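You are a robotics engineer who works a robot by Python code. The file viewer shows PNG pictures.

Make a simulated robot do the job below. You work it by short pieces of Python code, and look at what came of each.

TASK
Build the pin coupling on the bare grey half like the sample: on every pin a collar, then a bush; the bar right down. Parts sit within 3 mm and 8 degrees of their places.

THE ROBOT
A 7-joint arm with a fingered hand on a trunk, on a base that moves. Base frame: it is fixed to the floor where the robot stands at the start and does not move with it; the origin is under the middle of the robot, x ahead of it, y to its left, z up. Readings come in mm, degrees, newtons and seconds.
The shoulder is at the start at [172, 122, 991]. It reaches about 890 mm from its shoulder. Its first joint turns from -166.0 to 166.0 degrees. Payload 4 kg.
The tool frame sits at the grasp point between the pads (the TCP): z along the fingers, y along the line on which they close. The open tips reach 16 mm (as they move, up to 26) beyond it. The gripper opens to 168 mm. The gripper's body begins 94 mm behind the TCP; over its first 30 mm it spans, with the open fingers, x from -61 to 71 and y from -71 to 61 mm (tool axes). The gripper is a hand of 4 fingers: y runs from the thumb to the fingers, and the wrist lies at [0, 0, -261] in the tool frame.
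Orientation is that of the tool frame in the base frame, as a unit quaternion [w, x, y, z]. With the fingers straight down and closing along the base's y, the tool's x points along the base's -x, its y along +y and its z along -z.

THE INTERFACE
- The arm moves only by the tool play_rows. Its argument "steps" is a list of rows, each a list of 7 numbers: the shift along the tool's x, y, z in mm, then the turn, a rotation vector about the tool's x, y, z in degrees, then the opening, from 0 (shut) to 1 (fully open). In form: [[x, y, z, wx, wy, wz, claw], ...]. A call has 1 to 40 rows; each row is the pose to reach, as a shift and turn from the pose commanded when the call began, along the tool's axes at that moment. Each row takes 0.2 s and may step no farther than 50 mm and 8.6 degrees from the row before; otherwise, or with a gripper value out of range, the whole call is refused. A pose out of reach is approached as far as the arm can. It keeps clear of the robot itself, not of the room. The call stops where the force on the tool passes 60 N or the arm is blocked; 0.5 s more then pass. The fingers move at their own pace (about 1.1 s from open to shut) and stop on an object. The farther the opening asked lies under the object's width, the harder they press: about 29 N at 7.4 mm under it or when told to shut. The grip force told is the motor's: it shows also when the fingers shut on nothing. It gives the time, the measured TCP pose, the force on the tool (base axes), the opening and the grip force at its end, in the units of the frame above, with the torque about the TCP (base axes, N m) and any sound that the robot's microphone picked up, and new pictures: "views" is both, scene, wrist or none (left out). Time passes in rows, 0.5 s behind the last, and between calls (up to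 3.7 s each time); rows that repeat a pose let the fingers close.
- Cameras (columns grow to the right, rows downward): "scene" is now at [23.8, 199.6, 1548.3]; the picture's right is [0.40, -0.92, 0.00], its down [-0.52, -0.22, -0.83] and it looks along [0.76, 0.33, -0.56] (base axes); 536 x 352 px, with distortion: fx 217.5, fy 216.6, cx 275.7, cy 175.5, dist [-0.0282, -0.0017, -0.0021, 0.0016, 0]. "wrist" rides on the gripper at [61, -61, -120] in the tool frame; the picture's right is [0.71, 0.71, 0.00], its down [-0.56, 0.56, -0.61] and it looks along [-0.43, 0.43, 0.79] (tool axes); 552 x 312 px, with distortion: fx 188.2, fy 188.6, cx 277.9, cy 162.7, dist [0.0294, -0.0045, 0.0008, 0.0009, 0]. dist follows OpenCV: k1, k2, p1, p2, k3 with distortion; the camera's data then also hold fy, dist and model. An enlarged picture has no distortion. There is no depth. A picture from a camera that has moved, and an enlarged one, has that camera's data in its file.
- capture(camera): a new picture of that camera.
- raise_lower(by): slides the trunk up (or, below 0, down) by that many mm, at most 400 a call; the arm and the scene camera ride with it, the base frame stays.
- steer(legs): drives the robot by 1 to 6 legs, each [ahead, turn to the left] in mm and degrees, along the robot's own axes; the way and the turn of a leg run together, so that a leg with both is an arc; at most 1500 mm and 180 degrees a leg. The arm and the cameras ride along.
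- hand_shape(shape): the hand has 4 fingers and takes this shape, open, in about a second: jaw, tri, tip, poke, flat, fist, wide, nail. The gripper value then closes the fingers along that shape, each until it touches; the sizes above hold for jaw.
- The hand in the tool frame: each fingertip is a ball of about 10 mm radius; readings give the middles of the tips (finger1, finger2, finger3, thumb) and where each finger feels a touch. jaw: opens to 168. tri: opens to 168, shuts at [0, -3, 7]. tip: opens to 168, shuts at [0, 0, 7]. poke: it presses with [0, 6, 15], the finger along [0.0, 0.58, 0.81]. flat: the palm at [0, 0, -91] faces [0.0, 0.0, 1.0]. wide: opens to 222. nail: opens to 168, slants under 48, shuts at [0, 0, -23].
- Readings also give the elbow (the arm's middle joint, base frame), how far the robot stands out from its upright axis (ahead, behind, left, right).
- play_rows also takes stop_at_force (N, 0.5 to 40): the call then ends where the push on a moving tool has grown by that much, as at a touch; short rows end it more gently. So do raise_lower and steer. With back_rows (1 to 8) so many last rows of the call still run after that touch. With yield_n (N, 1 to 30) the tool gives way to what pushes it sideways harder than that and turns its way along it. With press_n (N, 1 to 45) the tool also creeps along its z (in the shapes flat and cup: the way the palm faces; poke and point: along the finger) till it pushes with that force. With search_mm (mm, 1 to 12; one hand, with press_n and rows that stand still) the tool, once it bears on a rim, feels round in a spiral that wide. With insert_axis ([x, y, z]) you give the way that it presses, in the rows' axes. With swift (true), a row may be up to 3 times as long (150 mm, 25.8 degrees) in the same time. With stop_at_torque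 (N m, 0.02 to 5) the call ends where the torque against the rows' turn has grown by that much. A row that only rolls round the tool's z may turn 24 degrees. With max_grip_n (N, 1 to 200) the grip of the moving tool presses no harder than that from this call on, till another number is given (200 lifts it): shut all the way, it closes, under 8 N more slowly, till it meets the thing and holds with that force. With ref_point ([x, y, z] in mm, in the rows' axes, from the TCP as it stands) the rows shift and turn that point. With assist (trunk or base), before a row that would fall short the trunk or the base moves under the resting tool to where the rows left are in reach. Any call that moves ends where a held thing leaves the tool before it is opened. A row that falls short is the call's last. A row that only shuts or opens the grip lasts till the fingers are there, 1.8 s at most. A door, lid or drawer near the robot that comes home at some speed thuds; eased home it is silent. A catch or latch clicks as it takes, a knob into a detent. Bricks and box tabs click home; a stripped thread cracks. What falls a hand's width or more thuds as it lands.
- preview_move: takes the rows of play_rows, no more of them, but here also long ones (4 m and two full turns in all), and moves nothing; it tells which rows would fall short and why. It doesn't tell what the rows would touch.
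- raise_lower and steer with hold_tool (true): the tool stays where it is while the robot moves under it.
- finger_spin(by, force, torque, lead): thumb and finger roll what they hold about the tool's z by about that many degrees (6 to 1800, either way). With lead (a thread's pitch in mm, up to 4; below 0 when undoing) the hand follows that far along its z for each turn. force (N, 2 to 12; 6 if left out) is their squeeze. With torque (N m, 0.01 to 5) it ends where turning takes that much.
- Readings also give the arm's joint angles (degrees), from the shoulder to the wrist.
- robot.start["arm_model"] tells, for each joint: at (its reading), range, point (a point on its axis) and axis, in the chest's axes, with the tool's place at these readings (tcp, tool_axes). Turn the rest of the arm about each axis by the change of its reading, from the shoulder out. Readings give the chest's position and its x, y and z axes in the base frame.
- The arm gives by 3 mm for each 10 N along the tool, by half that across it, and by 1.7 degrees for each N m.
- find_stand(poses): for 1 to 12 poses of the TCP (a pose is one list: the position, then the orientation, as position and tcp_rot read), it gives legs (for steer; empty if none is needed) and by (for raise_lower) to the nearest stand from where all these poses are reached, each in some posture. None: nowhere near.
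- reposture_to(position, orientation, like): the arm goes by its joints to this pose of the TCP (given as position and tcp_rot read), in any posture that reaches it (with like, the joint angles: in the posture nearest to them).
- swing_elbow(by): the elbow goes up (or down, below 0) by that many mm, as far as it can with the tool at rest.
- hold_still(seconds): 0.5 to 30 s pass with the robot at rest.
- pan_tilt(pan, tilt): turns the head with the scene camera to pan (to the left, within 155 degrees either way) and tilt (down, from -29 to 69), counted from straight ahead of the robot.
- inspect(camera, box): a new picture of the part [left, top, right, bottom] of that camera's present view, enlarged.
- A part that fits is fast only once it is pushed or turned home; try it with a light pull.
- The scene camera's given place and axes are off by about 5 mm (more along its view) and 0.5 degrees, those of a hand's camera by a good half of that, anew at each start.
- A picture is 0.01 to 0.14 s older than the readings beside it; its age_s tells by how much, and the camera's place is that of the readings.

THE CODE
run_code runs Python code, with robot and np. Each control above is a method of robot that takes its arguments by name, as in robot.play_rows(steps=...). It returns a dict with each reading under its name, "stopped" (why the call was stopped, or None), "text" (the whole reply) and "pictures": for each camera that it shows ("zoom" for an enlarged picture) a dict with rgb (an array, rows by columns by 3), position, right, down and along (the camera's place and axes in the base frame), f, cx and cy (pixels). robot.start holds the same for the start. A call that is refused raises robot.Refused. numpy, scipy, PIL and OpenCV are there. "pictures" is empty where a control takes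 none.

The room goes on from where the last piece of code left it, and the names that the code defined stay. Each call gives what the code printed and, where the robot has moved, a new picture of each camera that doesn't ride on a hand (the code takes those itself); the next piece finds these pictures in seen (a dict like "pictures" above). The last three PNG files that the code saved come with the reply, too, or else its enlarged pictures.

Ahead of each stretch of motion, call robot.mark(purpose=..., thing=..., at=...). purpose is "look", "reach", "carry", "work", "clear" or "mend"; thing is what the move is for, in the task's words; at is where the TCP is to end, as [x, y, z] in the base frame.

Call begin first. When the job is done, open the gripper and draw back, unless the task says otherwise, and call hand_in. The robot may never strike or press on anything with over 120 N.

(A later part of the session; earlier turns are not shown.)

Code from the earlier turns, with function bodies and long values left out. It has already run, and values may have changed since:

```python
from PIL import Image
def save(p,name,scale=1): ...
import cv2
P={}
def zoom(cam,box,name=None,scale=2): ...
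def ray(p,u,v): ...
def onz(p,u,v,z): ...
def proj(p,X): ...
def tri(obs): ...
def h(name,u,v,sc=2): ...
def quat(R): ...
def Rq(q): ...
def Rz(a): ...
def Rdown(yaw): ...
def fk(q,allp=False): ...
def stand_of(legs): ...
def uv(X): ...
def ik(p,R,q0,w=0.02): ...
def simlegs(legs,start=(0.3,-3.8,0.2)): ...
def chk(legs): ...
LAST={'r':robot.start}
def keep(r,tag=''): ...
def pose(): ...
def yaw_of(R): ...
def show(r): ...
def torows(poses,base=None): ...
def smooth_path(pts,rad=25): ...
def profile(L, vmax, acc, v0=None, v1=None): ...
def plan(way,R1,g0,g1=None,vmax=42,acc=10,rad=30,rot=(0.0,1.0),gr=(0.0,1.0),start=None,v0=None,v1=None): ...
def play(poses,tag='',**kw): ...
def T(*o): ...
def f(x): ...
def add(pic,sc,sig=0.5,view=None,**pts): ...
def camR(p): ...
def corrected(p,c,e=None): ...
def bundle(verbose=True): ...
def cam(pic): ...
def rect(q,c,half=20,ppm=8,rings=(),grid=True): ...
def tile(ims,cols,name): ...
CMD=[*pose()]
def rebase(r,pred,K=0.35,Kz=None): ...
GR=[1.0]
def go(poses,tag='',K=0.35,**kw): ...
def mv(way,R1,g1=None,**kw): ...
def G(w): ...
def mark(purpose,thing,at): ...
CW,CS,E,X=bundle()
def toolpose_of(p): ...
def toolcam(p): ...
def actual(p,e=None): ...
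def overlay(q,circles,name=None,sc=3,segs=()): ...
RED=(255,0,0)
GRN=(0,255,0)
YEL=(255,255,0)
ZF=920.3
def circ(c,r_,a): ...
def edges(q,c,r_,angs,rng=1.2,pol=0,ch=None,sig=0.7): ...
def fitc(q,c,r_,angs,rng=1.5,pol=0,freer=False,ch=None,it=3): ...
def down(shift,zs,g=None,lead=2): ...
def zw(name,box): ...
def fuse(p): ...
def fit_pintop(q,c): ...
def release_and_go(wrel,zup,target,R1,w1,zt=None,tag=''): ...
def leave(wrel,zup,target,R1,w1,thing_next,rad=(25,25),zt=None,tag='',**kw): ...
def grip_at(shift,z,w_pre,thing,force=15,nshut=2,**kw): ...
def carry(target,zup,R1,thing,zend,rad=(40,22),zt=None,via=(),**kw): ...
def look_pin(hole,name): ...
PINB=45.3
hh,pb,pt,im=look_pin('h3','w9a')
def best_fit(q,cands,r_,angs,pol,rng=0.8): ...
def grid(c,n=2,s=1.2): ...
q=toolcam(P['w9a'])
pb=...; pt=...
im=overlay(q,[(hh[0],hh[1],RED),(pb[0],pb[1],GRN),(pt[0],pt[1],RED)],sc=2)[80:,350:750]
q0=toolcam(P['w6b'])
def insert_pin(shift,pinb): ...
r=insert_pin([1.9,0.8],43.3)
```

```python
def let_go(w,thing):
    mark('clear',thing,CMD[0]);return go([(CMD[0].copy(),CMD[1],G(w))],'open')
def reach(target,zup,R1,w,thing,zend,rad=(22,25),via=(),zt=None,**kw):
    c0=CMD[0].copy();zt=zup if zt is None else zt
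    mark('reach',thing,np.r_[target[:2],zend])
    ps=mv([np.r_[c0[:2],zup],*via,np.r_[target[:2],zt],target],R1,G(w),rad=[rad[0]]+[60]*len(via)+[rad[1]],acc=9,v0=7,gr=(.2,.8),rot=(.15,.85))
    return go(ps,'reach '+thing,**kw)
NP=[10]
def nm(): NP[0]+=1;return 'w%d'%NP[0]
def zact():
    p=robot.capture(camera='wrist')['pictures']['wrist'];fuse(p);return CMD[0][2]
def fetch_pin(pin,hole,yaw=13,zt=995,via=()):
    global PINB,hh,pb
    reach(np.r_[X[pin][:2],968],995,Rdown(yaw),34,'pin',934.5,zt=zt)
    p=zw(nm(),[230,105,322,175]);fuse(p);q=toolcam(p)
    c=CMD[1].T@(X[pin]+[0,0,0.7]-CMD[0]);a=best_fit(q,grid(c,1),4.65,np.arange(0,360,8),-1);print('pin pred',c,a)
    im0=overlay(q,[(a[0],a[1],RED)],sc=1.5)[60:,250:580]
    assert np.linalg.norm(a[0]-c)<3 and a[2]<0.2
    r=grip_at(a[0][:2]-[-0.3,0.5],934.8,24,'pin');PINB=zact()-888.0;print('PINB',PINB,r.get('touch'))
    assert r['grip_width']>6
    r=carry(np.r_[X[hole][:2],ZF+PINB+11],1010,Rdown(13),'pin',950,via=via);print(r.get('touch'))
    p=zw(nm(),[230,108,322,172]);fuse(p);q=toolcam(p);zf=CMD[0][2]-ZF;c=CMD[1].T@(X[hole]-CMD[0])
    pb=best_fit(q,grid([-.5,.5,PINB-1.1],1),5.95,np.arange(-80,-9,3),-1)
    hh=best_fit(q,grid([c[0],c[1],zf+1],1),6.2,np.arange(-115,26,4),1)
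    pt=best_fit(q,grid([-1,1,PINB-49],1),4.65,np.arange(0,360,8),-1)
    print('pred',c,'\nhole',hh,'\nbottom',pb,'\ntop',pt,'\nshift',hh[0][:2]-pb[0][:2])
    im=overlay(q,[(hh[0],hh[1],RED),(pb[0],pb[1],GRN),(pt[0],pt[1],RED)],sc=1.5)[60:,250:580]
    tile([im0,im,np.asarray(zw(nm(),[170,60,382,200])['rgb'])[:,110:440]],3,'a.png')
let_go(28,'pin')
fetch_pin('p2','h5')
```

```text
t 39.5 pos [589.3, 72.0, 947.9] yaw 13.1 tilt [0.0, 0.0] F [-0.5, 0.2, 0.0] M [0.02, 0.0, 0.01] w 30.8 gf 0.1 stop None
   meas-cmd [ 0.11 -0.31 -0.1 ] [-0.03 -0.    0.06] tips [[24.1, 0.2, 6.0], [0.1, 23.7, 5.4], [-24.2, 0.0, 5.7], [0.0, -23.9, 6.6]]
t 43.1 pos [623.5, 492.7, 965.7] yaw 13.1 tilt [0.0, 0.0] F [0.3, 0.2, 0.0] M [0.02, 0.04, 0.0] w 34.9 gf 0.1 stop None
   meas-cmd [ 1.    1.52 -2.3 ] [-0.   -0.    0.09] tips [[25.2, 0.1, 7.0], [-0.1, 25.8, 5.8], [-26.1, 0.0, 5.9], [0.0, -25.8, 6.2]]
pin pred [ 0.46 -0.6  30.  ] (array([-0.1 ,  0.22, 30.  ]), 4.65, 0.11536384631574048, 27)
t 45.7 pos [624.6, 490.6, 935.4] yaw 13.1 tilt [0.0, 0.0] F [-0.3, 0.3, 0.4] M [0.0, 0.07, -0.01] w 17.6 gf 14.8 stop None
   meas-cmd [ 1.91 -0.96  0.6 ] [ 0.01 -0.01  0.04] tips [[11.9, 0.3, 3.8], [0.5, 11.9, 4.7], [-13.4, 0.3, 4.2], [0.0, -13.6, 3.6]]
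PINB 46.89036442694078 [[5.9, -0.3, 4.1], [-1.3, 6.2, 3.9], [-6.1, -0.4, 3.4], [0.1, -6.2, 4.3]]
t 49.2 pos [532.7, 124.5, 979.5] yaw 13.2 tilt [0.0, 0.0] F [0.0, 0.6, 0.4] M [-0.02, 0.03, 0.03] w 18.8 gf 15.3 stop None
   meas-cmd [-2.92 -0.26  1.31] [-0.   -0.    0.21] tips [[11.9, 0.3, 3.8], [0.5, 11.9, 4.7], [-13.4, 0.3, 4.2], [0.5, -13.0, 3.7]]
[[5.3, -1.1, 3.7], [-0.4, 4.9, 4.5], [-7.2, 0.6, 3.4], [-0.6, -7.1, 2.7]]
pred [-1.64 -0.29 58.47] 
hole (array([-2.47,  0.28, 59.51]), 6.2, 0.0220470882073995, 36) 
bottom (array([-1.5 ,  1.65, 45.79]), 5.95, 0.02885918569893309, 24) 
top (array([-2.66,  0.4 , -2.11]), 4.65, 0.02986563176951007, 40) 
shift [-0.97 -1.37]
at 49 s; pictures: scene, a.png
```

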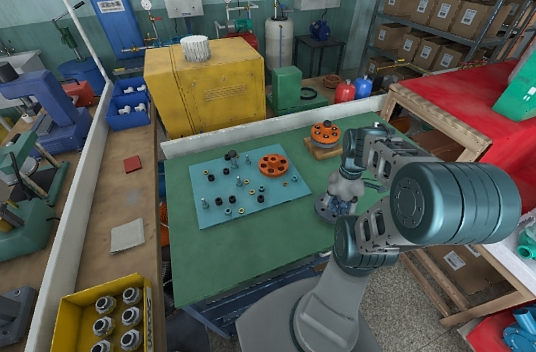

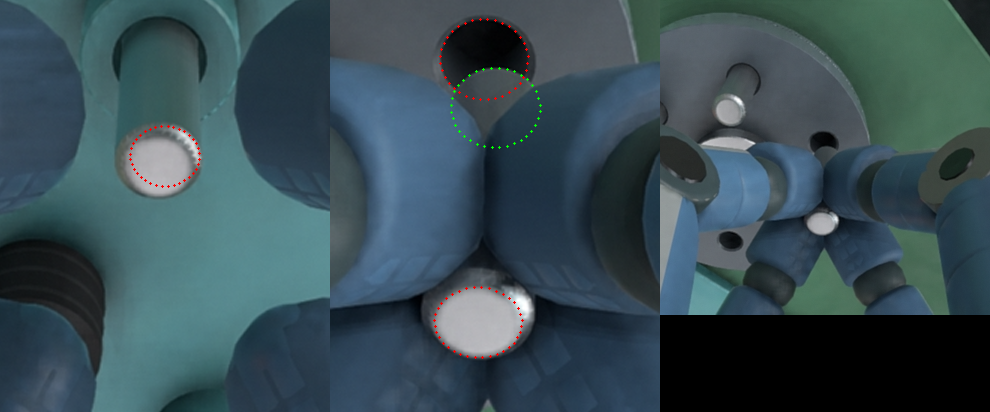

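```python
def disc_fit(q,c,r_=4.5,half=3.0):
    # bright flat end of a pin: match a disc, with the glints clipped
    ppm=10;H=12;im=rect(q,c,H,ppm,grid=False).astype(np.float32);g=im.min(2)
    n=g.shape[0];yy,xx=np.mgrid[:n,:n];rr=np.hypot(yy-(n-1)/2,xx-(n-1)/2)/ppm
    ref=np.median(g[rr<2.0]);s=np.exp(-((im-np.median(im[rr<2.0],axis=0))**2).sum(2)/(2*14**2)).astype(np.float32)
    m=int(6*ppm);yy,xx=np.mgrid[-m:m+1,-m:m+1];r2=np.hypot(yy,xx)/ppm
    k=((r2<r_)*1.0-((r2>=r_)&(r2<r_+1.0))*1.0).astype(np.float32)
    sc=cv2.filter2D(s,-1,k);sc[rr>half]=-1e9
    i,j=np.unravel_index(np.argmax(sc),sc.shape)
    return np.array([c[0]-(i-(n-1)/2)/ppm,c[1]-(j-(n-1)/2)/ppm,c[2]]),r_,float(sc[i,j]/(r2<r_).sum())
print(disc_fit(toolcam(P['w11']),[0.46,-0.6,30]),disc_fit(toolcam(P['w4a']),[-1,1,37.2]),disc_fit(toolcam(P['w8a']),[0,-.8,32.6]))
def fetch_pin(pin,hole,yaw=13,zt=995,via=()):
    global PINB,hh,pb
    reach(np.r_[X[pin][:2],968],995,Rdown(yaw),34,'pin',934.5,zt=zt)
    p=zw(nm(),[230,105,322,175]);fuse(p);q=toolcam(p)
    c=CMD[1].T@(X[pin]+[0,0,0.7]-CMD[0]);a=disc_fit(q,c);print('pin pred',c,a)
    im0=overlay(q,[(a[0],a[1],RED)],sc=1.5)[60:,250:580];Image.fromarray(im0).save('a.png')
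    assert np.linalg.norm(a[0]-c)<2.8 and a[2]>0.4
    r=grip_at(a[0][:2]-[-0.7,0.7],934.8,24,'pin');PINB=zact()-888.0;print('PINB',PINB,r.get('touch'))
    assert r['grip_width']>6
    r=carry(np.r_[X[hole][:2],ZF+PINB+11],1010,Rdown(13),'pin',950,via=via);print(r.get('touch'))
    p=zw(nm(),[230,108,322,172]);fuse(p);q=toolcam(p);zf=CMD[0][2]-ZF;c=CMD[1].T@(X[hole]-CMD[0])
    pb=best_fit(q,grid([-.5,.5,PINB-1.1],1),5.95,np.arange(-80,-9,3),-1)
    hh=best_fit(q,grid([c[0],c[1],zf+1],1),6.2,np.arange(-115,26,4),1)
    pt=disc_fit(q,[-1.5,1,PINB-49])
    print('pred',c,'\nhole',hh,'\nbottom',pb,'\ntop',pt,'\nshift',hh[0][:2]-pb[0][:2])
    im=overlay(q,[(hh[0],hh[1],RED),(pb[0],pb[1],GRN),(pt[0],pt[1],RED)],sc=1.5)[60:,250:580]
    tile([im0,im,np.asarray(zw(nm(),[170,60,382,200])['rgb'])[:,110:440]],3,'a.png')
def seat_pin():
    r=insert_pin(hh[0][:2]-pb[0][:2],PINB)
    assert r['position'][2]-PINB<906.5,'not seated'
    let_go(28,'pin')
seat_pin()
fetch_pin('p1','h2')
```

```text
(array([-2.29,  0.55, 30.  ]), 4.5, 0.6530035334058513) (array([-2.65,  2.65, 37.2 ]), 4.5, 0.6115182001471688) (array([-0.35, -0.75, 32.6 ]), 4.5, 0.6683848157682312)
t 52.3 pos [535.3, 124.7, 951.6] yaw 13.2 tilt [0.0, 0.0] F [-0.1, 0.6, 1.7] M [0.02, 0.0, 0.01] w 18.2 gf 15.2 stop stopped in row 13: the force on the tool changed by as much as was asked; the commanded pose now lies on the row's line, as far along as the tool got
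   meas-cmd [0.06 1.14 5.51] [ 0.01 -0.03  0.16] tips [[11.9, 0.3, 3.8], [0.5, 11.9, 4.7], [-13.4, 0.3, 4.2], [0.5, -13.0, 3.7]]
   pin bottom at 904.7 (seated ~903.9)
t 53.6 pos [535.3, 124.9, 952.1] yaw 13.2 tilt [0.01, -0.11] F [-0.7, 0.0, 1.3] M [-0.04, -0.04, 0.0] w 26.6 gf 0.0 stop None
   meas-cmd [0.04 0.94 0.5 ] [-0.11 -0.03  0.1 ] tips [[22.0, 0.3, 6.1], [-0.4, 23.0, 6.0], [-22.3, 0.1, 5.9], [0.0, -21.2, 5.8]]
t 57.5 pos [664.6, 574.4, 969.2] yaw 13.2 tilt [0.0, 0.0] F [-0.6, 0.2, -0.1] M [0.02, -0.04, 0.03] w 33.6 gf 0.0 stop None
   meas-cmd [ 1.44 -1.13  1.2 ] [ 0.   -0.    0.21] tips [[26.1, -0.9, 7.0], [-0.3, 25.7, 6.1], [-26.3, -0.3, 6.3], [-0.1, -26.2, 7.3]]
pin pred [ 0.76  1.03 31.99] (array([-0.39,  1.68, 31.99]), 4.5, 0.6325490557691171)
t 60.0 pos [663.0, 574.3, 935.0] yaw 13.2 tilt [0.0, 0.0] F [0.4, -0.9, -0.1] M [0.02, 0.0, -0.01] w 7.2 gf 15.5 stop None
   meas-cmd [-0.6 -1.3  0.2] [0.03 0.02 0.14] tips [[11.9, 0.5, 7.2], [-0.6, 13.9, 6.8], [-12.4, 0.2, 6.8], [-0.1, -11.2, 4.4]]
PINB 46.787272597350125 [[5.6, 0.7, 6.9], [0.0, 7.8, 6.8], [-6.4, 1.1, 6.8], [-0.1, -3.8, 6.6]]
t 64.1 pos [621.6, 102.4, 977.1] yaw 12.7 tilt [-0.24, 0.09] F [0.1, -1.0, -0.4] M [-0.02, 0.04, 0.0] w 7.5 gf 15.1 stop None
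   meas-cmd [ 0.34 -1.67 -0.99] [ 0.09  0.24 -0.26] tips [[11.9, 0.5, 7.2], [-0.6, 13.9, 6.8], [-12.4, 0.2, 6.8], [-0.1, -11.2, 4.4]]
[[6.3, 1.0, 7.0], [0.3, 8.8, 7.4], [-6.0, 1.4, 7.1], [0.2, -3.9, 6.0]]
pred [ 0.06  1.12 57.35] 
hole (array([-0.29,  2.19, 58.26]), 6.2, 0.020468514142074797, 36) 
bottom (array([-1.71,  0.99, 45.69]), 5.95, 0.025346230686093093, 24) 
top (array([-1.25,  2.65, -2.21]), 4.5, 0.7152278994477477) 
shift [1.41 1.2 ]
at 64 s; pictures: scene, a.png
```

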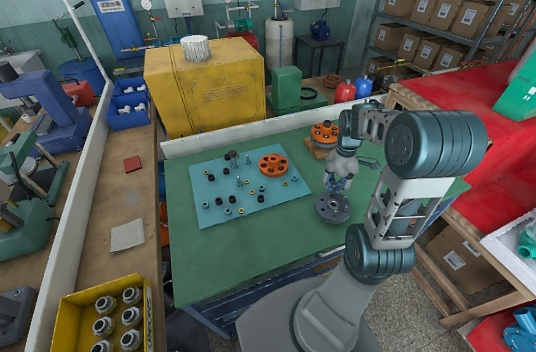

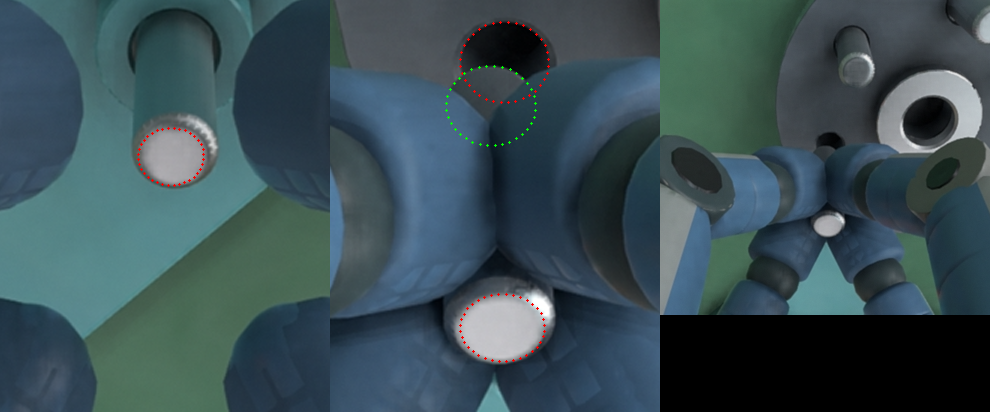

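```python
q=toolcam(P['w4a'])
def onplane(q,u,v,ax,val,sc=3):
    o,d=ray(q,(u+.5)/sc-.5,(v+.5)/sc-.5);return o+d*(val-o[ax])/d[ax]
print('knuckle',onplane(q,1447,227,1,-12),onplane(q,195,238,0,12),'ball joint',onplane(q,552,800,1,0),onplane(q,1098,800,0,0))
def fetch_pin(pin,hole,yaw=13,yaw2=13,zt=995,zc=1010,via=()):
    global PINB,hh,pb
    reach(np.r_[X[pin][:2],968],995,Rdown(yaw),34,'pin',934.5,zt=zt)
    p=zw(nm(),[230,105,322,175]);fuse(p);q=toolcam(p)
    c=CMD[1].T@(X[pin]+[0,0,0.7]-CMD[0]);a=disc_fit(q,c);print('pin pred',c,a)
    im0=overlay(q,[(a[0],a[1],RED)],sc=1.5)[60:,250:580];Image.fromarray(im0).save('a.png')
    assert np.linalg.norm(a[0]-c)<2.8 and a[2]>0.4
    r=grip_at(a[0][:2]-[-0.7,0.7],934.8,24,'pin');PINB=zact()-888.0;print('PINB',PINB,r.get('touch'))
    assert r.get('touch')
    r=carry(np.r_[X[hole][:2],ZF+PINB+11],zc,Rdown(yaw2),'pin',950,via=via);print(r.get('touch'))
    p=zw(nm(),[230,108,322,172]);fuse(p);q=toolcam(p);zf=CMD[0][2]-ZF;c=CMD[1].T@(X[hole]-CMD[0])
    pb=best_fit(q,grid([-.5,.5,PINB-1.1],1),5.95,np.arange(-80,-9,3),-1)
    hh=best_fit(q,grid([c[0],c[1],zf+1],1),6.2,np.arange(-115,26,4),1)
    pt=disc_fit(q,[-1.5,1,PINB-49])
    print('pred',c,'\nhole',hh,'\nbottom',pb,'\ntop',pt,'\nshift',hh[0][:2]-pb[0][:2])
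    im=overlay(q,[(hh[0],hh[1],RED),(pb[0],pb[1],GRN),(pt[0],pt[1],RED)],sc=1.5)[60:,250:580]
    tile([im0,im,np.asarray(zw(nm(),[170,60,382,200])['rgb'])[:,110:440]],3,'a.png')
seat_pin()
fetch_pin('p3','h6',yaw=-20,yaw2=16)
```

```text
knuckle [ 60.58 -12.   -45.46] [ 12.   -60.04 -45.92] ball joint [-41.06   0.   -12.72] [  0.    39.73 -13.78]
t 66.5 pos [617.9, 104.0, 954.7] yaw 12.6 tilt [0.03, -0.23] F [2.7, -2.9, 0.6] M [-0.07, -0.05, -0.01] w 7.5 gf 15.1 stop stopped in row 10: the force on the tool changed by as much as was asked; the commanded pose now lies on the row's line, as far along as the tool got
   meas-cmd [-2.12  0.19  8.71] [-0.26 -0.13 -0.22] tips [[11.9, 0.5, 7.2], [-0.6, 13.9, 6.8], [-12.4, 0.2, 6.8], [-0.1, -11.2, 4.4]]
   pin bottom at 907.9 (seated ~903.9)
Traceback (most recent call last):
  File "code42", line 23, in <module>
    seat_pin()
    ~~~~~~~~^^
  File "code41", line 32, in seat_pin
    assert r['position'][2]-PINB<906.5,'not seated'
           ^^^^^^^^^^^^^^^^^^^^^^^^^^^
AssertionError: not seated
at 67 s; pictures: scene
```

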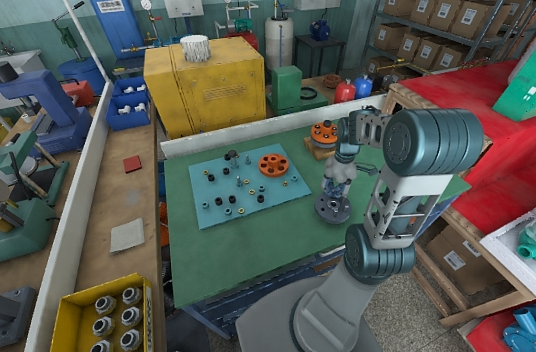

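```python
sh=CMD[1].T@np.array([1.2,-1.0,0])
mark('carry','pin',CMD[0]-[0,0,4])
r=go(down(sh[:2],[0.5,1.5,3,4.3,5.6,7,8.3]),'insert pin',stop_at_force=5)
print(r['position'][2]-PINB)
```

```text
t 68.4 pos [619.7, 104.5, 952.4] yaw 12.6 tilt [-0.1, -0.13] F [1.3, -2.2, 1.7] M [-0.08, -0.01, 0.0] w 7.6 gf 15.3 stop stopped in row 7: the force on the tool changed by as much as was asked; the commanded pose now lies on the row's line, as far along as the tool got
   meas-cmd [-0.78  1.63  6.  ] [-0.07  0.04 -0.14] tips [[11.9, 0.5, 7.2], [0.2, 14.4, 5.3], [-12.4, 0.2, 6.8], [-0.1, -11.2, 4.4]]
905.6127274026499
at 68 s; pictures: scene
```

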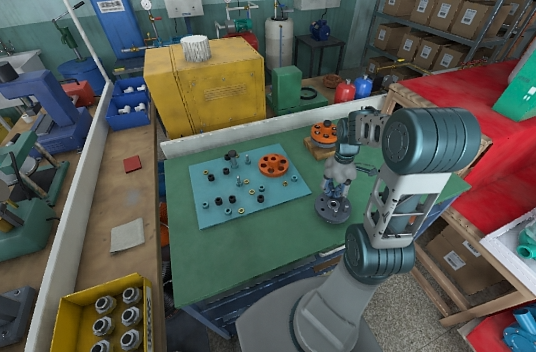

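```python
let_go(28,'pin')
fetch_pin('p3','h6',yaw=-20,yaw2=16)
```

```text
t 69.6 pos [620.1, 104.8, 953.1] yaw 12.7 tilt [-0.23, -0.03] F [0.7, -0.8, 0.1] M [-0.01, -0.02, -0.03] w 28.2 gf 0.0 stop None
   meas-cmd [-0.11  1.36  0.7 ] [0.06 0.15 0.02] tips [[23.8, -0.5, 7.4], [0.2, 22.8, 6.8], [-24.0, 0.1, 7.4], [0.3, -24.5, 7.1]]
t 72.9 pos [752.7, 446.1, 967.6] yaw -20.1 tilt [0.15, 0.21] F [-0.8, -0.5, -0.3] M [0.03, 0.02, 0.01] w 32.1 gf 0.1 stop None
   meas-cmd [-1.56  0.68 -0.4 ] [ 0.21 -0.15 -0.15] tips [[26.1, 0.1, 7.0], [-0.2, 25.7, 6.3], [-25.4, -0.4, 7.4], [-0.9, -25.6, 6.3]]
pin pred [-0.93 -0.14 31.83] (array([-3.38,  0.41, 31.83]), 4.5, 0.4687889532923492)
t 75.4 pos [755.6, 444.3, 934.3] yaw -20.1 tilt [0.29, 0.3] F [-0.2, 0.9, 0.7] M [0.06, 0.0, -0.01] w 7.2 gf 10.3 stop None
   meas-cmd [-0.2  -0.33 -0.5 ] [ 0.2  -0.2  -0.07] tips [[12.9, 0.2, 5.7], [-0.4, 13.3, 6.5], [-12.2, -0.7, 6.0], [-0.2, -12.8, 6.4]]
PINB 46.456064625550084 [[6.7, 0.0, 6.9], [0.0, 6.2, 7.2], [-5.0, 0.2, 6.0], [0.4, -6.1, 5.8]]
t 78.8 pos [565.7, 156.1, 977.6] yaw 15.9 tilt [-0.15, 0.21] F [0.3, -0.5, -0.7] M [-0.02, 0.03, -0.03] w 7.2 gf 14.9 stop None
   meas-cmd [-0.44 -0.56 -0.16] [ 0.21  0.15 -0.13] tips [[12.9, 0.2, 5.7], [0.4, 11.9, 7.4], [-12.2, -0.7, 6.0], [0.3, -11.5, 5.8]]
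[[6.7, -0.3, 4.9], [-0.2, 6.2, 7.7], [-5.2, -0.3, 6.1], [0.0, -5.4, 6.2]]
pred [-0.18  0.38 57.42] 
hole (array([-0.07,  0.96, 58.36]), 6.2, 0.02357291526532808, 36) 
bottom (array([-0.35,  0.7 , 45.36]), 5.95, 0.02780293669905358, 24) 
top (array([-1.05,  1.25, -2.54]), 4.5, 0.7632488876200977) 
shift [0.27 0.26]
at 79 s; pictures: scene, a.png
```

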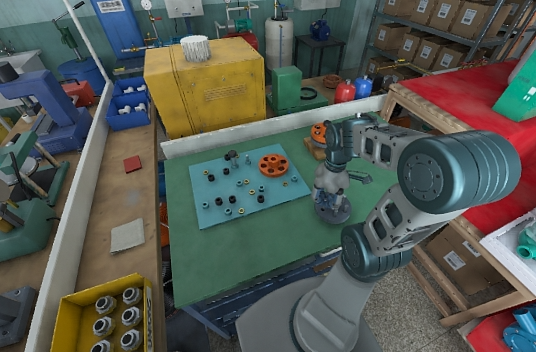

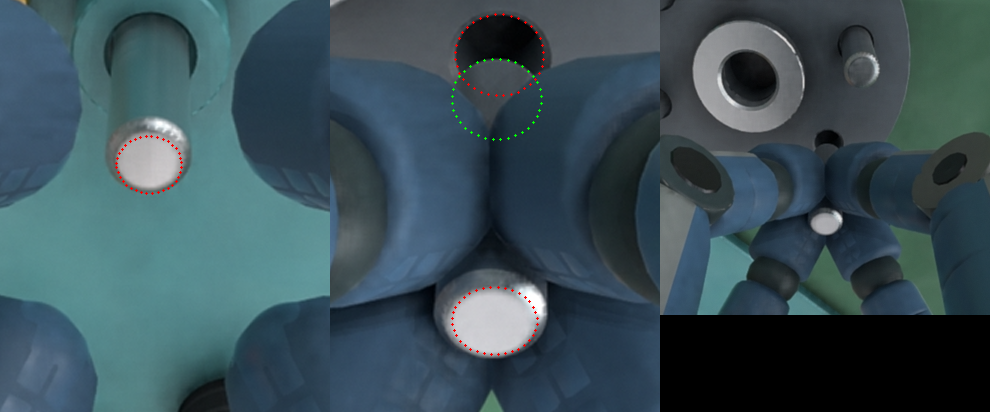

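```python
seat_pin()
fetch_pin('p5','h1',yaw=-33,yaw2=-43,zt=1000)
print(LAST['r']['joint angles'])
```

```text
t 81.9 pos [567.5, 157.6, 951.4] yaw 15.9 tilt [-0.13, 0.1] F [-1.1, -0.2, 1.7] M [-0.01, 0.04, 0.01] w 7.3 gf 14.9 stop stopped in row 13: the force on the tool changed by as much as was asked; the commanded pose now lies on the row's line, as far along as the tool got
   meas-cmd [1.65 1.29 5.74] [-0.01  0.01 -0.06] tips [[12.9, 0.2, 5.7], [0.4, 11.9, 7.4], [-12.2, -0.7, 6.0], [0.3, -11.5, 5.8]]
   pin bottom at 904.9 (seated ~903.9)
t 83.0 pos [567.6, 157.8, 951.1] yaw 15.9 tilt [-0.15, 0.21] F [-0.4, -1.1, -0.1] M [-0.01, 0.01, -0.01] w 30.4 gf 0.0 stop None
   meas-cmd [ 1.17  1.04 -0.3 ] [ 0.11  0.02 -0.04] tips [[24.3, 0.2, 5.6], [-0.9, 24.2, 6.5], [-24.3, 0.4, 6.8], [-0.2, -24.4, 6.4]]
t 86.5 pos [876.7, 404.2, 966.4] yaw -32.8 tilt [0.05, -0.25] F [0.6, -0.2, -0.7] M [-0.02, -0.02, 0.0] w 34.1 gf 0.1 stop None
   meas-cmd [-1.18  0.85 -1.6 ] [-0.25 -0.04  0.23] tips [[26.0, -0.3, 7.7], [-0.2, 26.1, 7.1], [-26.4, 0.2, 6.9], [-0.8, -25.9, 5.3]]
pin pred [-0.73 -0.   30.15] (array([-2.18,  0.65, 30.15]), 4.5, 0.7162888287033391)
t 89.0 pos [878.5, 402.6, 934.9] yaw -32.6 tilt [0.19, -0.17] F [-0.6, -0.8, 0.8] M [-0.03, -0.03, 0.01] w 8.9 gf 14.7 stop None
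   meas-cmd [ 0.05 -0.37  0.1 ] [-0.05 -0.12  0.23] tips [[13.2, -0.1, 5.5], [0.0, 14.0, 5.4], [-11.7, 0.3, 6.1], [-0.3, -11.8, 5.4]]
PINB 46.92327054088594 [[5.9, 0.2, 6.7], [0.0, 6.4, 6.0], [-6.0, 1.4, 6.3], [-0.3, -6.3, 6.0]]
t 92.3 pos [608.9, 147.2, 980.7] yaw -43.1 tilt [-0.36, 0.02] F [-0.4, -0.4, -1.3] M [0.01, 0.01, 0.04] w 8.9 gf 14.7 stop None
   meas-cmd [0.11 1.   2.48] [ 0.02  0.36 -0.07] tips [[11.7, -0.1, 5.2], [0.0, 14.0, 5.4], [-11.7, 0.3, 6.1], [-0.3, -11.8, 5.4]]
[[6.0, 0.1, 5.7], [-0.1, 6.5, 6.3], [-6.1, 0.9, 6.0], [-0.1, -6.6, 6.3]]
pred [-0.35 -0.36 59.45] 
hole (array([-1.83, -0.35, 60.52]), 6.2, 0.020709753138408088, 28) 
bottom (array([-1.35,  0.69, 45.82]), 5.95, 0.033296480997593525, 24) 
top (array([-0.85,  1.35, -2.08]), 4.5, 0.7333532163037486) 
shift [-0.48 -1.04]
[57.7, -44.3, -6.4, 130.5, -0.1, 56.2, -47.1]
at 92 s; pictures: scene, a.png
```

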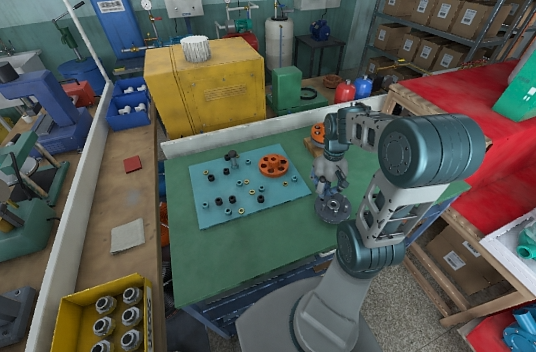

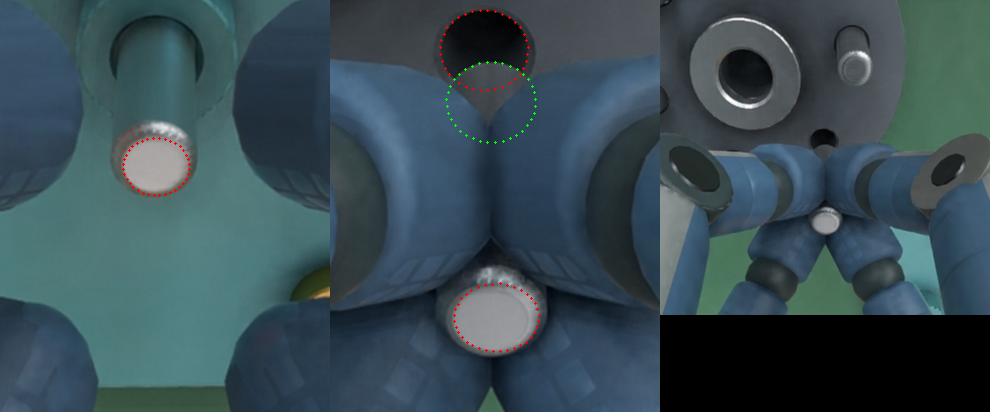

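```python
seat_pin()
ZM=888.0
r=reach(np.r_[X['c6'][:2],932],995,Rdown(-25),34,'collar',905,zt=985,rad=(22,45))
p=zw(nm(),[230,105,322,175]);fuse(p);q=toolcam(p)
c=CMD[1].T@(X['c6']-CMD[0]);print(c)
gold=lambda im:im[...,0]-im[...,2]
o=fitc(q,c+[0,0,0.4],10,np.arange(0,360,6),rng=2,pol=-1,ch=gold,freer=True);i_=fitc(q,o[0],6.3,np.arange(0,360,6),rng=1.2,pol=1,freer=True);print(o,i_)
im=overlay(q,[(o[0],o[1],RED),(i_[0],i_[1],GRN)],sc=1.5)[:420,200:630]
s=zoom('scene',[305,185,365,228])
tile([im,np.asarray(s['rgb'])],2,'a.png')
print('wall',[uv(onz(cam('s3m'),(u+.5)/3-.5,(v+.5)/3-.5,878)) for u,v in [(0,132),(555,0)]])
```

```text
t 95.3 pos [608.7, 145.5, 952.7] yaw -43.1 tilt [-0.36, 0.02] F [0.3, -0.6, 0.0] M [-0.02, 0.02, -0.01] w 8.9 gf 14.8 stop stopped in row 12: the force on the tool changed by as much as was asked; the commanded pose now lies on the row's line, as far along as the tool got
   meas-cmd [ 0.06 -0.09  6.58] [ 0.    0.16 -0.04] tips [[11.7, -0.1, 5.2], [0.0, 14.0, 5.4], [-11.7, 0.3, 6.1], [-0.3, -11.8, 5.4]]
   pin bottom at 905.8 (seated ~903.9)
t 97.4 pos [607.6, 146.5, 951.9] yaw -43.1 tilt [-0.36, 0.02] F [-0.5, -0.2, 0.0] M [0.02, 0.02, -0.02] w 27.7 gf 0.1 stop None
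   meas-cmd [-1.06  0.94 -0.8 ] [ 0.    0.1  -0.02] tips [[22.6, -0.2, 7.2], [-0.5, 24.2, 6.7], [-23.5, 0.6, 6.5], [-0.6, -23.5, 7.0]]
t 99.9 pos [727.4, 263.4, 931.5] yaw -25.2 tilt [0.02, 0.11] F [-0.5, 0.8, 1.2] M [0.02, 0.02, -0.01] w 32.5 gf 0.0 stop None
   meas-cmd [-1.08  1.78 -0.5 ] [ 0.11 -0.02 -0.18] tips [[26.7, -0.1, 7.0], [0.0, 26.2, 6.9], [-26.1, 1.5, 7.4], [0.0, -25.5, 6.7]]
[-0.94 -0.9  35.44]
(array([-2.43, -1.17, 35.84]), np.float64(10.205719576766047), 0.20451340063873186, 43) (array([-3.07, -0.9 , 35.84]), np.float64(6.464874702845034), 0.2322594001603469, 47)
wall [array([1120.54,  516.47,  878.  ]), array([1121.23,  312.43,  878.  ])]
at 100 s; pictures: scene, a.png
```

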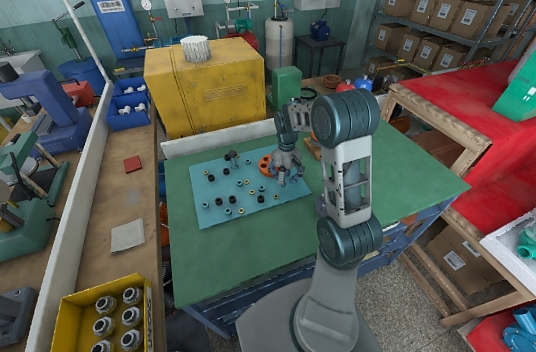

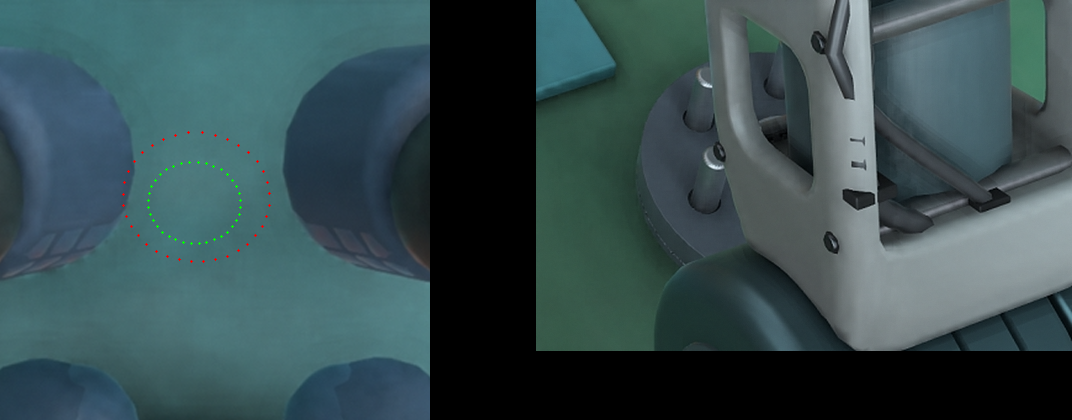

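```python
p=robot.capture(camera='wrist')['pictures']['wrist'];P['wx']=p;save(p,'a.png',2)
s=zoom('scene',[185,140,325,232]);save(s,'b.png',2)
```

```text
at 100 s; pictures: a.png, b.png
```

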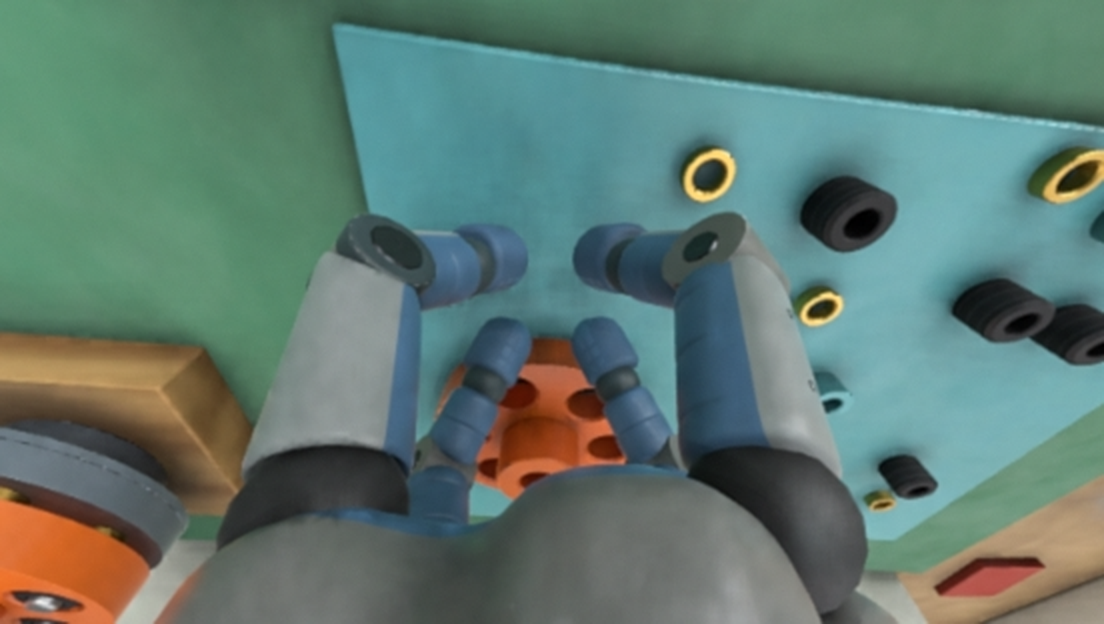

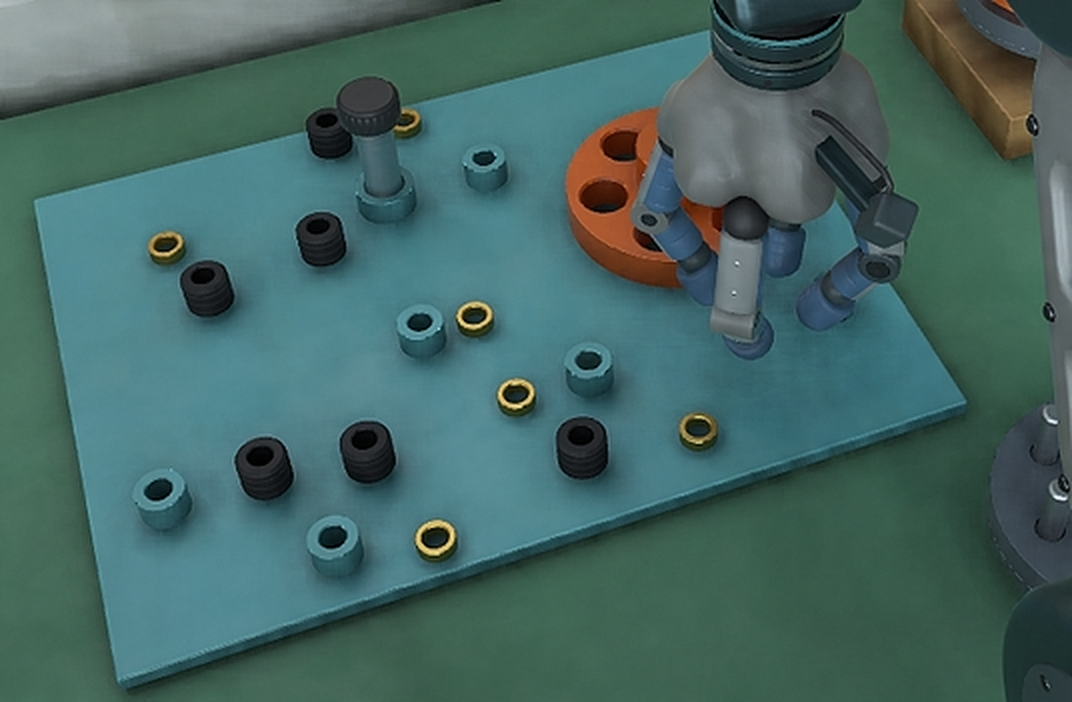

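```python
sq=corrected(s,CS,E['s3']);wq=corrected(P['wx'],CW)
print(onz(sq,698/2,427/2,896.45),onz(wq,708/2,175/2,896.45))
X['c6']=onz(sq,698/2-.25,427/2-.25,896.45)
cs_=[(X[n],10,RED) for n in X if n[0]=='c']+[(X[n],12,GRN) for n in X if n[0]=='b' and n!='bar']+[(X['bar'],16.5,YEL),(X['o1'],14,YEL),(X['o6'],14,YEL)]
overlay(sq,cs_,'a.png',sc=2);
```

```text
[667.91 307.51 896.45] [668.15 308.15 896.45]
at 100 s; pictures: a.png
```

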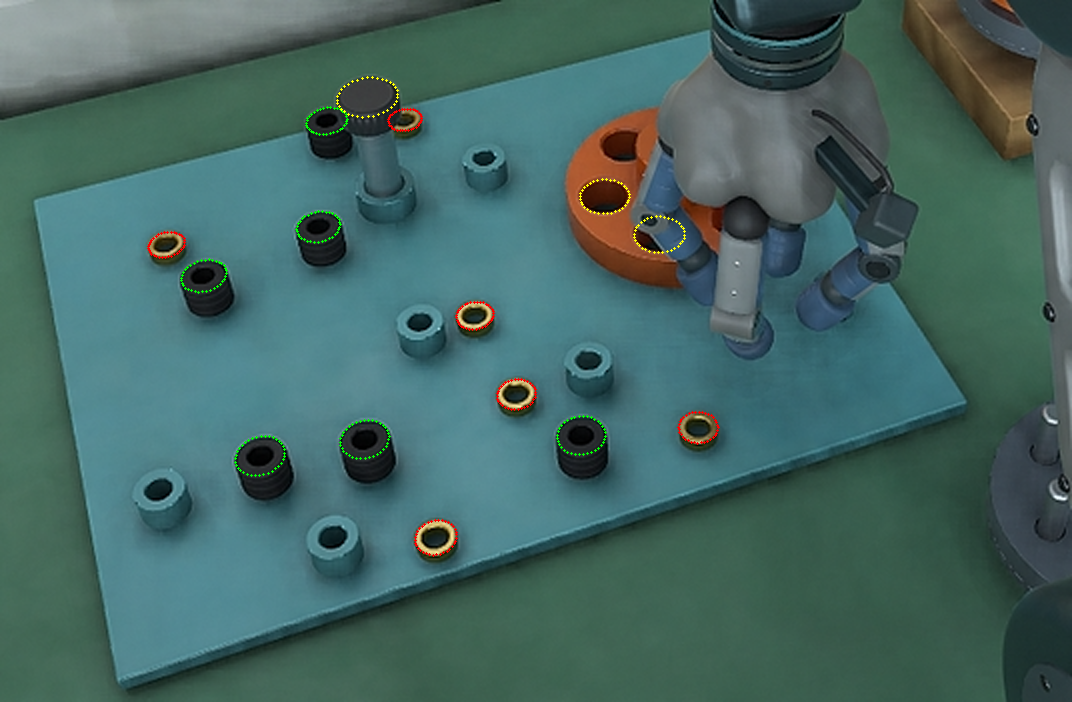

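```python
t=np.r_[X['c6'][:2],930];c0=CMD[0].copy()
mark('reach','collar',np.r_[t[:2],905])
r=go(mv([(c0+t)/2+[0,0,9],t],Rdown(-25),G(34),rad=60,acc=8),'hover c6')
def ring_fit(q,c,ro=10,ri=6.9,half=4.0,H=17):
    # brass top face: match a ring to the yellow, bright pixels
    ppm=8;im=rect(q,c,H,ppm,grid=False).astype(np.float32)
    g=im[...,0]-im[...,2];s=np.clip((g-0.45*np.percentile(g,97))/(0.3*np.percentile(g,97)+1e-6),0,1).astype(np.float32)
    n=s.shape[0];yy,xx=np.mgrid[:n,:n];rr=np.hypot(yy-(n-1)/2,xx-(n-1)/2)/ppm
    m=int((ro+2)*ppm);yy,xx=np.mgrid[-m:m+1,-m:m+1];r2=np.hypot(yy,xx)/ppm
    on=(r2<ro)&(r2>ri);k=(on*1.0-((r2>=ro)&(r2<ro+1.5))*1.0-((r2<=ri)&(r2>ri-1.5))*1.0).astype(np.float32)
    sc=cv2.filter2D(s,-1,k);sc[rr>half]=-1e9;i,j=np.unravel_index(np.argmax(sc),sc.shape)
    return np.array([c[0]-(i-(n-1)/2)/ppm,c[1]-(j-(n-1)/2)/ppm,c[2]]),ro,float(sc[i,j]/on.sum()),float(np.percentile(g,97))
p=zw(nm(),[230,105,322,175]);fuse(p);q=toolcam(p)
c=CMD[1].T@(X['c6']-CMD[0]);a=ring_fit(q,c);print(c,a)
im=overlay(q,[(a[0],10,RED),(a[0],6.9,GRN)],sc=2)[:520,300:800]
Image.fromarray(im).save('a.png')
```

```text
t 101.6 pos [668.9, 308.1, 930.1] yaw -25.2 tilt [0.14, 0.09] F [0.1, -0.3, -0.4] M [0.01, -0.02, -0.01] w 32.5 gf 0.1 stop None
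   meas-cmd [0.63 0.38 0.1 ] [ 0.09 -0.14 -0.18] tips [[26.7, -0.1, 7.0], [0.0, 26.2, 6.9], [-26.1, 1.5, 7.4], [0.0, -25.5, 6.7]]
[ 0.09 -0.31 33.26] (array([ 1.15,  0.13, 33.26]), 10, 0.8075878682865517, 126.0)
at 102 s; pictures: scene, a.png
```

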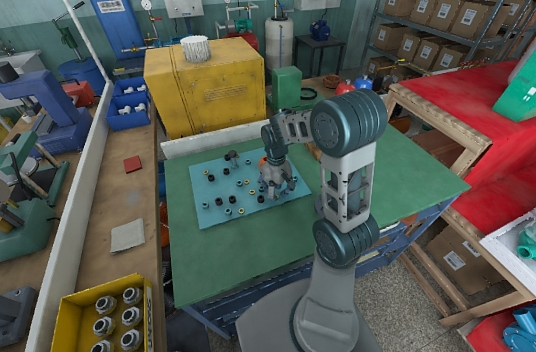

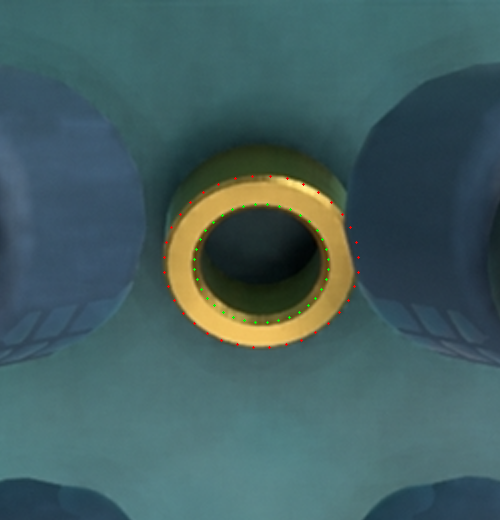

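```python
def steps_to(segs):
    zs=[];z=0
    for target,step in segs:
        n=max(1,int(np.ceil((target-z)/step)));zs+=list(np.linspace(z,target,n+1)[1:]);z=target
    return zs
GC=np.array([-0.6,0.6]) # grasp axis as the hand camera sees it
tot=CMD[0][2]-904.5
mark('reach','collar',CMD[0]-[0,0,tot])
r=go(down(a[0][:2]-GC,steps_to([(tot-3,4.8),(tot+3,1.2)]),lead=2),'down collar',stop_at_force=2.5);print(r.get('touch'))
print(zact())
r=go([(CMD[0].copy(),CMD[1],0.0)]*2,'shut collar',max_grip_n=8);print(r.get('touch'))
p=zw(nm(),[230,115,322,185]);fuse(p);q=toolcam(p);save(p,'a.png',1.5)
```

```text
t 103.4 pos [664.9, 306.3, 909.7] yaw -25.2 tilt [0.11, -0.02] F [0.9, -0.4, 0.0] M [-0.01, -0.01, 0.01] w 33.4 gf 0.2 stop stopped in row 7: the force on the tool changed by as much as was asked; the commanded pose now lies on the row's line, as far along as the tool got
   meas-cmd [-1.75 -1.97  8.2 ] [-0.04 -0.03 -0.07] tips [[26.7, -0.1, 7.0], [0.0, 26.2, 6.9], [-26.1, 1.5, 7.4], [0.2, -27.5, 6.9]]
None
909.0578908483733
t 104.9 pos [666.5, 305.3, 911.0] yaw -25.2 tilt [0.27, 0.17] F [-1.3, 0.9, 5.9] M [0.0, 0.0, 0.0] w 8.4 gf 6.4 stop None
   meas-cmd [ 0.87 -1.64  1.94] [ 0.18 -0.21 -0.03] tips [[12.0, 0.1, 4.6], [-0.3, 12.2, 5.3], [-12.5, 0.9, 5.7], [0.3, -10.9, 6.2]]
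[None, [0.0, 8.6, 10.0], None, [-0.2, -6.6, 8.9]]
at 105 s; pictures: scene, a.png
```

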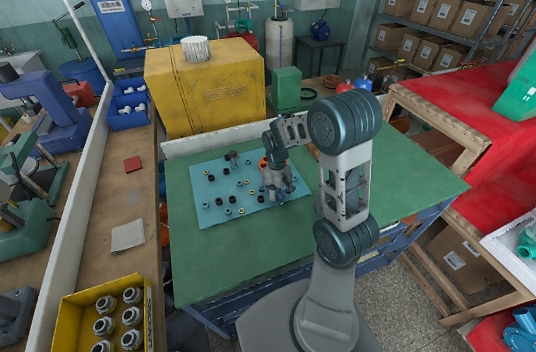

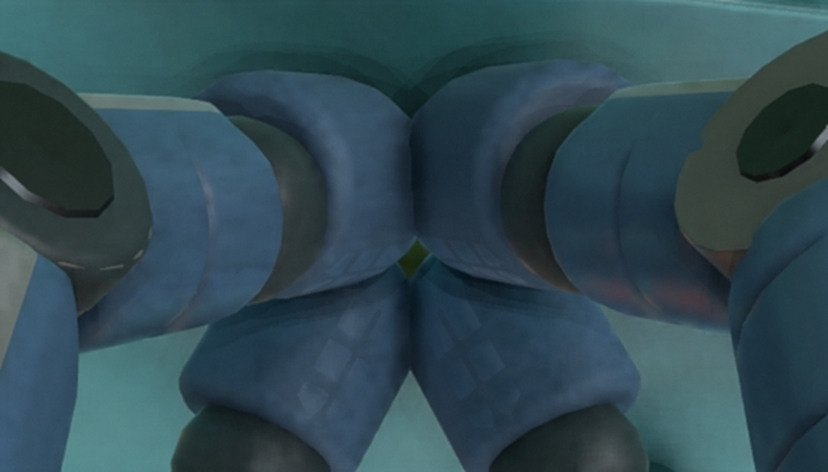

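```python
c0=CMD[0].copy();t=np.r_[X['c6'][:2],965]
mark('mend','collar',t)
ps=[(c0+[0,0,1.5],CMD[1],G(30))]+plan([t],Rdown(-25),G(30),G(80),start=(c0+[0,0,1.5],CMD[1]),acc=6,v0=4,gr=(0.4,1))
r=go(ps,'rise')
p=zw(nm(),[215,90,337,180]);fuse(p);q=toolcam(p);c=CMD[1].T@(X['c6']-CMD[0]);a=ring_fit(q,c,half=8,H=22);print(c,a)
im=overlay(q,[(a[0],10,RED),(a[0],6.9,GRN)],sc=1.5)
r=keep(robot.hand_shape(shape='nail'),'nail');print(r['text']);GR[0]=1.0
p=robot.capture(camera='wrist')['pictures']['wrist']
s=zoom('scene',[215,120,335,220])
tile([im[:,140:690],np.asarray(p['rgb']),np.asarray(s['rgb'])],3,'a.png')
```

```text
t 106.8 pos [667.8, 309.2, 964.0] yaw -24.7 tilt [0.14, 0.09] F [-0.5, -0.2, -0.2] M [0.03, 0.01, -0.01] w 79.9 gf 0.1 stop None
   meas-cmd [-0.47  1.48 -1.  ] [ 0.09 -0.14  0.29] tips [[49.4, -0.1, 7.8], [-0.5, 49.0, 6.3], [-49.4, 0.0, 7.5], [0.0, -48.8, 5.8]]
[-0.67 -1.08 67.36] (array([ 0.02, -1.64, 67.36]), 10, 0.8057135793938238, 125.0)
time: 107.7
position: [667.9, 308.9, 963.8]
tcp_rot: [0.001, 0.214, 0.977, 0.001]
force: [-0.5, 0.2, -0.3]
moment: [0.03, -0.01, 0.01]
grip_width: 166.2
gripper_force: 0.0
shape: nail
fingertips: [[120.5, -0.4, -9.0], [-0.2, 92.1, 7.3], [-116.3, 0.4, -6.9], [0.6, -92.8, 7.7]]
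joint angles: [38.4, -46.9, 5.3, 121.0, 0.0, 53.6, -43.7]
elbow: [433.3, 215.4, 1364.4]
trunk travel left (down, up): [-591.0, -1.0]
robot x, y, heading: [172.6, 253.8, 13.2]
stands out: [608.0, 263.0, 267.0, 267.0]
chest position: [168.3, 250.0, 1108.1]
chest axes: [[0.9736, 0.2284, 0.0], [-0.2284, 0.9736, 0.0], [0.0, 0.0, 1.0]]
head pan, tilt: [-21.9, 47.1]
at 108 s; pictures: scene, a.png
```

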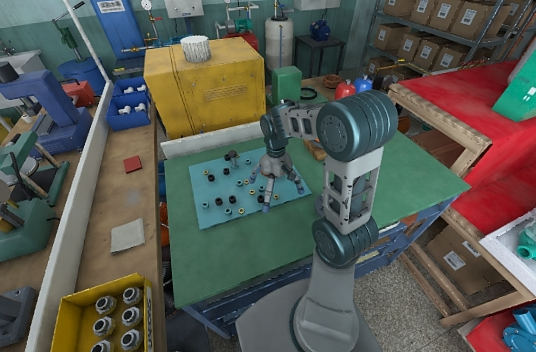

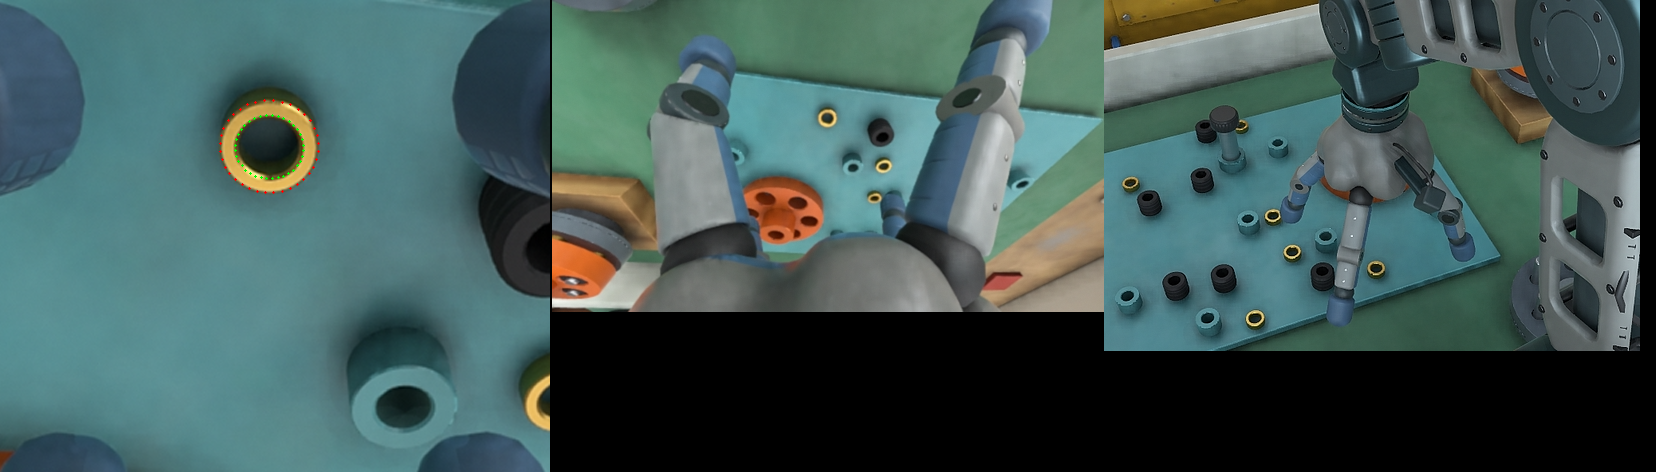

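```python
t=CMD[0]+CMD[1]@np.r_[a[0][:2]-GC,0];t[2]=946
mark('reach','collar',np.r_[t[:2],900])
r=go(mv([t],Rdown(-25),G(30),vmax=3.5,acc=3),'nail narrow');print(r['text'][:420])
p=robot.capture(camera='wrist')['pictures']['wrist'];fuse(p);P['wx']=p
s=zoom('scene',[235,130,325,215]);p2=zw(nm(),[200,90,352,230])
tile([np.asarray(p['rgb']),np.asarray(p2['rgb']),np.asarray(s['rgb'])],3,'a.png')
```

```text
t 109.4 pos [668.7, 307.3, 944.9] yaw -24.7 tilt [0.14, 0.09] F [-0.2, 0.0, 0.4] M [-0.01, 0.01, 0.01] w 68.9 gf 0.1 stop None
   meas-cmd [ 2.2   0.18 -1.1 ] [ 0.09 -0.14  0.29] tips [[123.5, 0.1, -12.6], [0.4, 46.8, 6.2], [-123.7, -0.2, -13.3], [0.0, -42.2, -1.4]]
time: 109.4
position: [668.7, 307.3, 944.9]
tcp_rot: [0.001, 0.214, 0.977, 0.001]
force: [-0.2, 0.0, 0.4]
moment: [-0.01, 0.01, 0.01]
grip_width: 68.9
gripper_force: 0.1
shape: nail
fingertips: [[123.5, 0.1, -12.6], [0.4, 46.8, 6.2], [-123.7, -0.2, -13.3], [0.0, -42.2, -1.4]]
joint angles: [38.6, -46.9, 7.2, 122.7, 0.0, 50.0, -43.8]
elbow: [441.7, 219.4, 1363.8]
joints allow a turn about the tool's z of: [230.0, -130
at 110 s; pictures: scene, a.png
```

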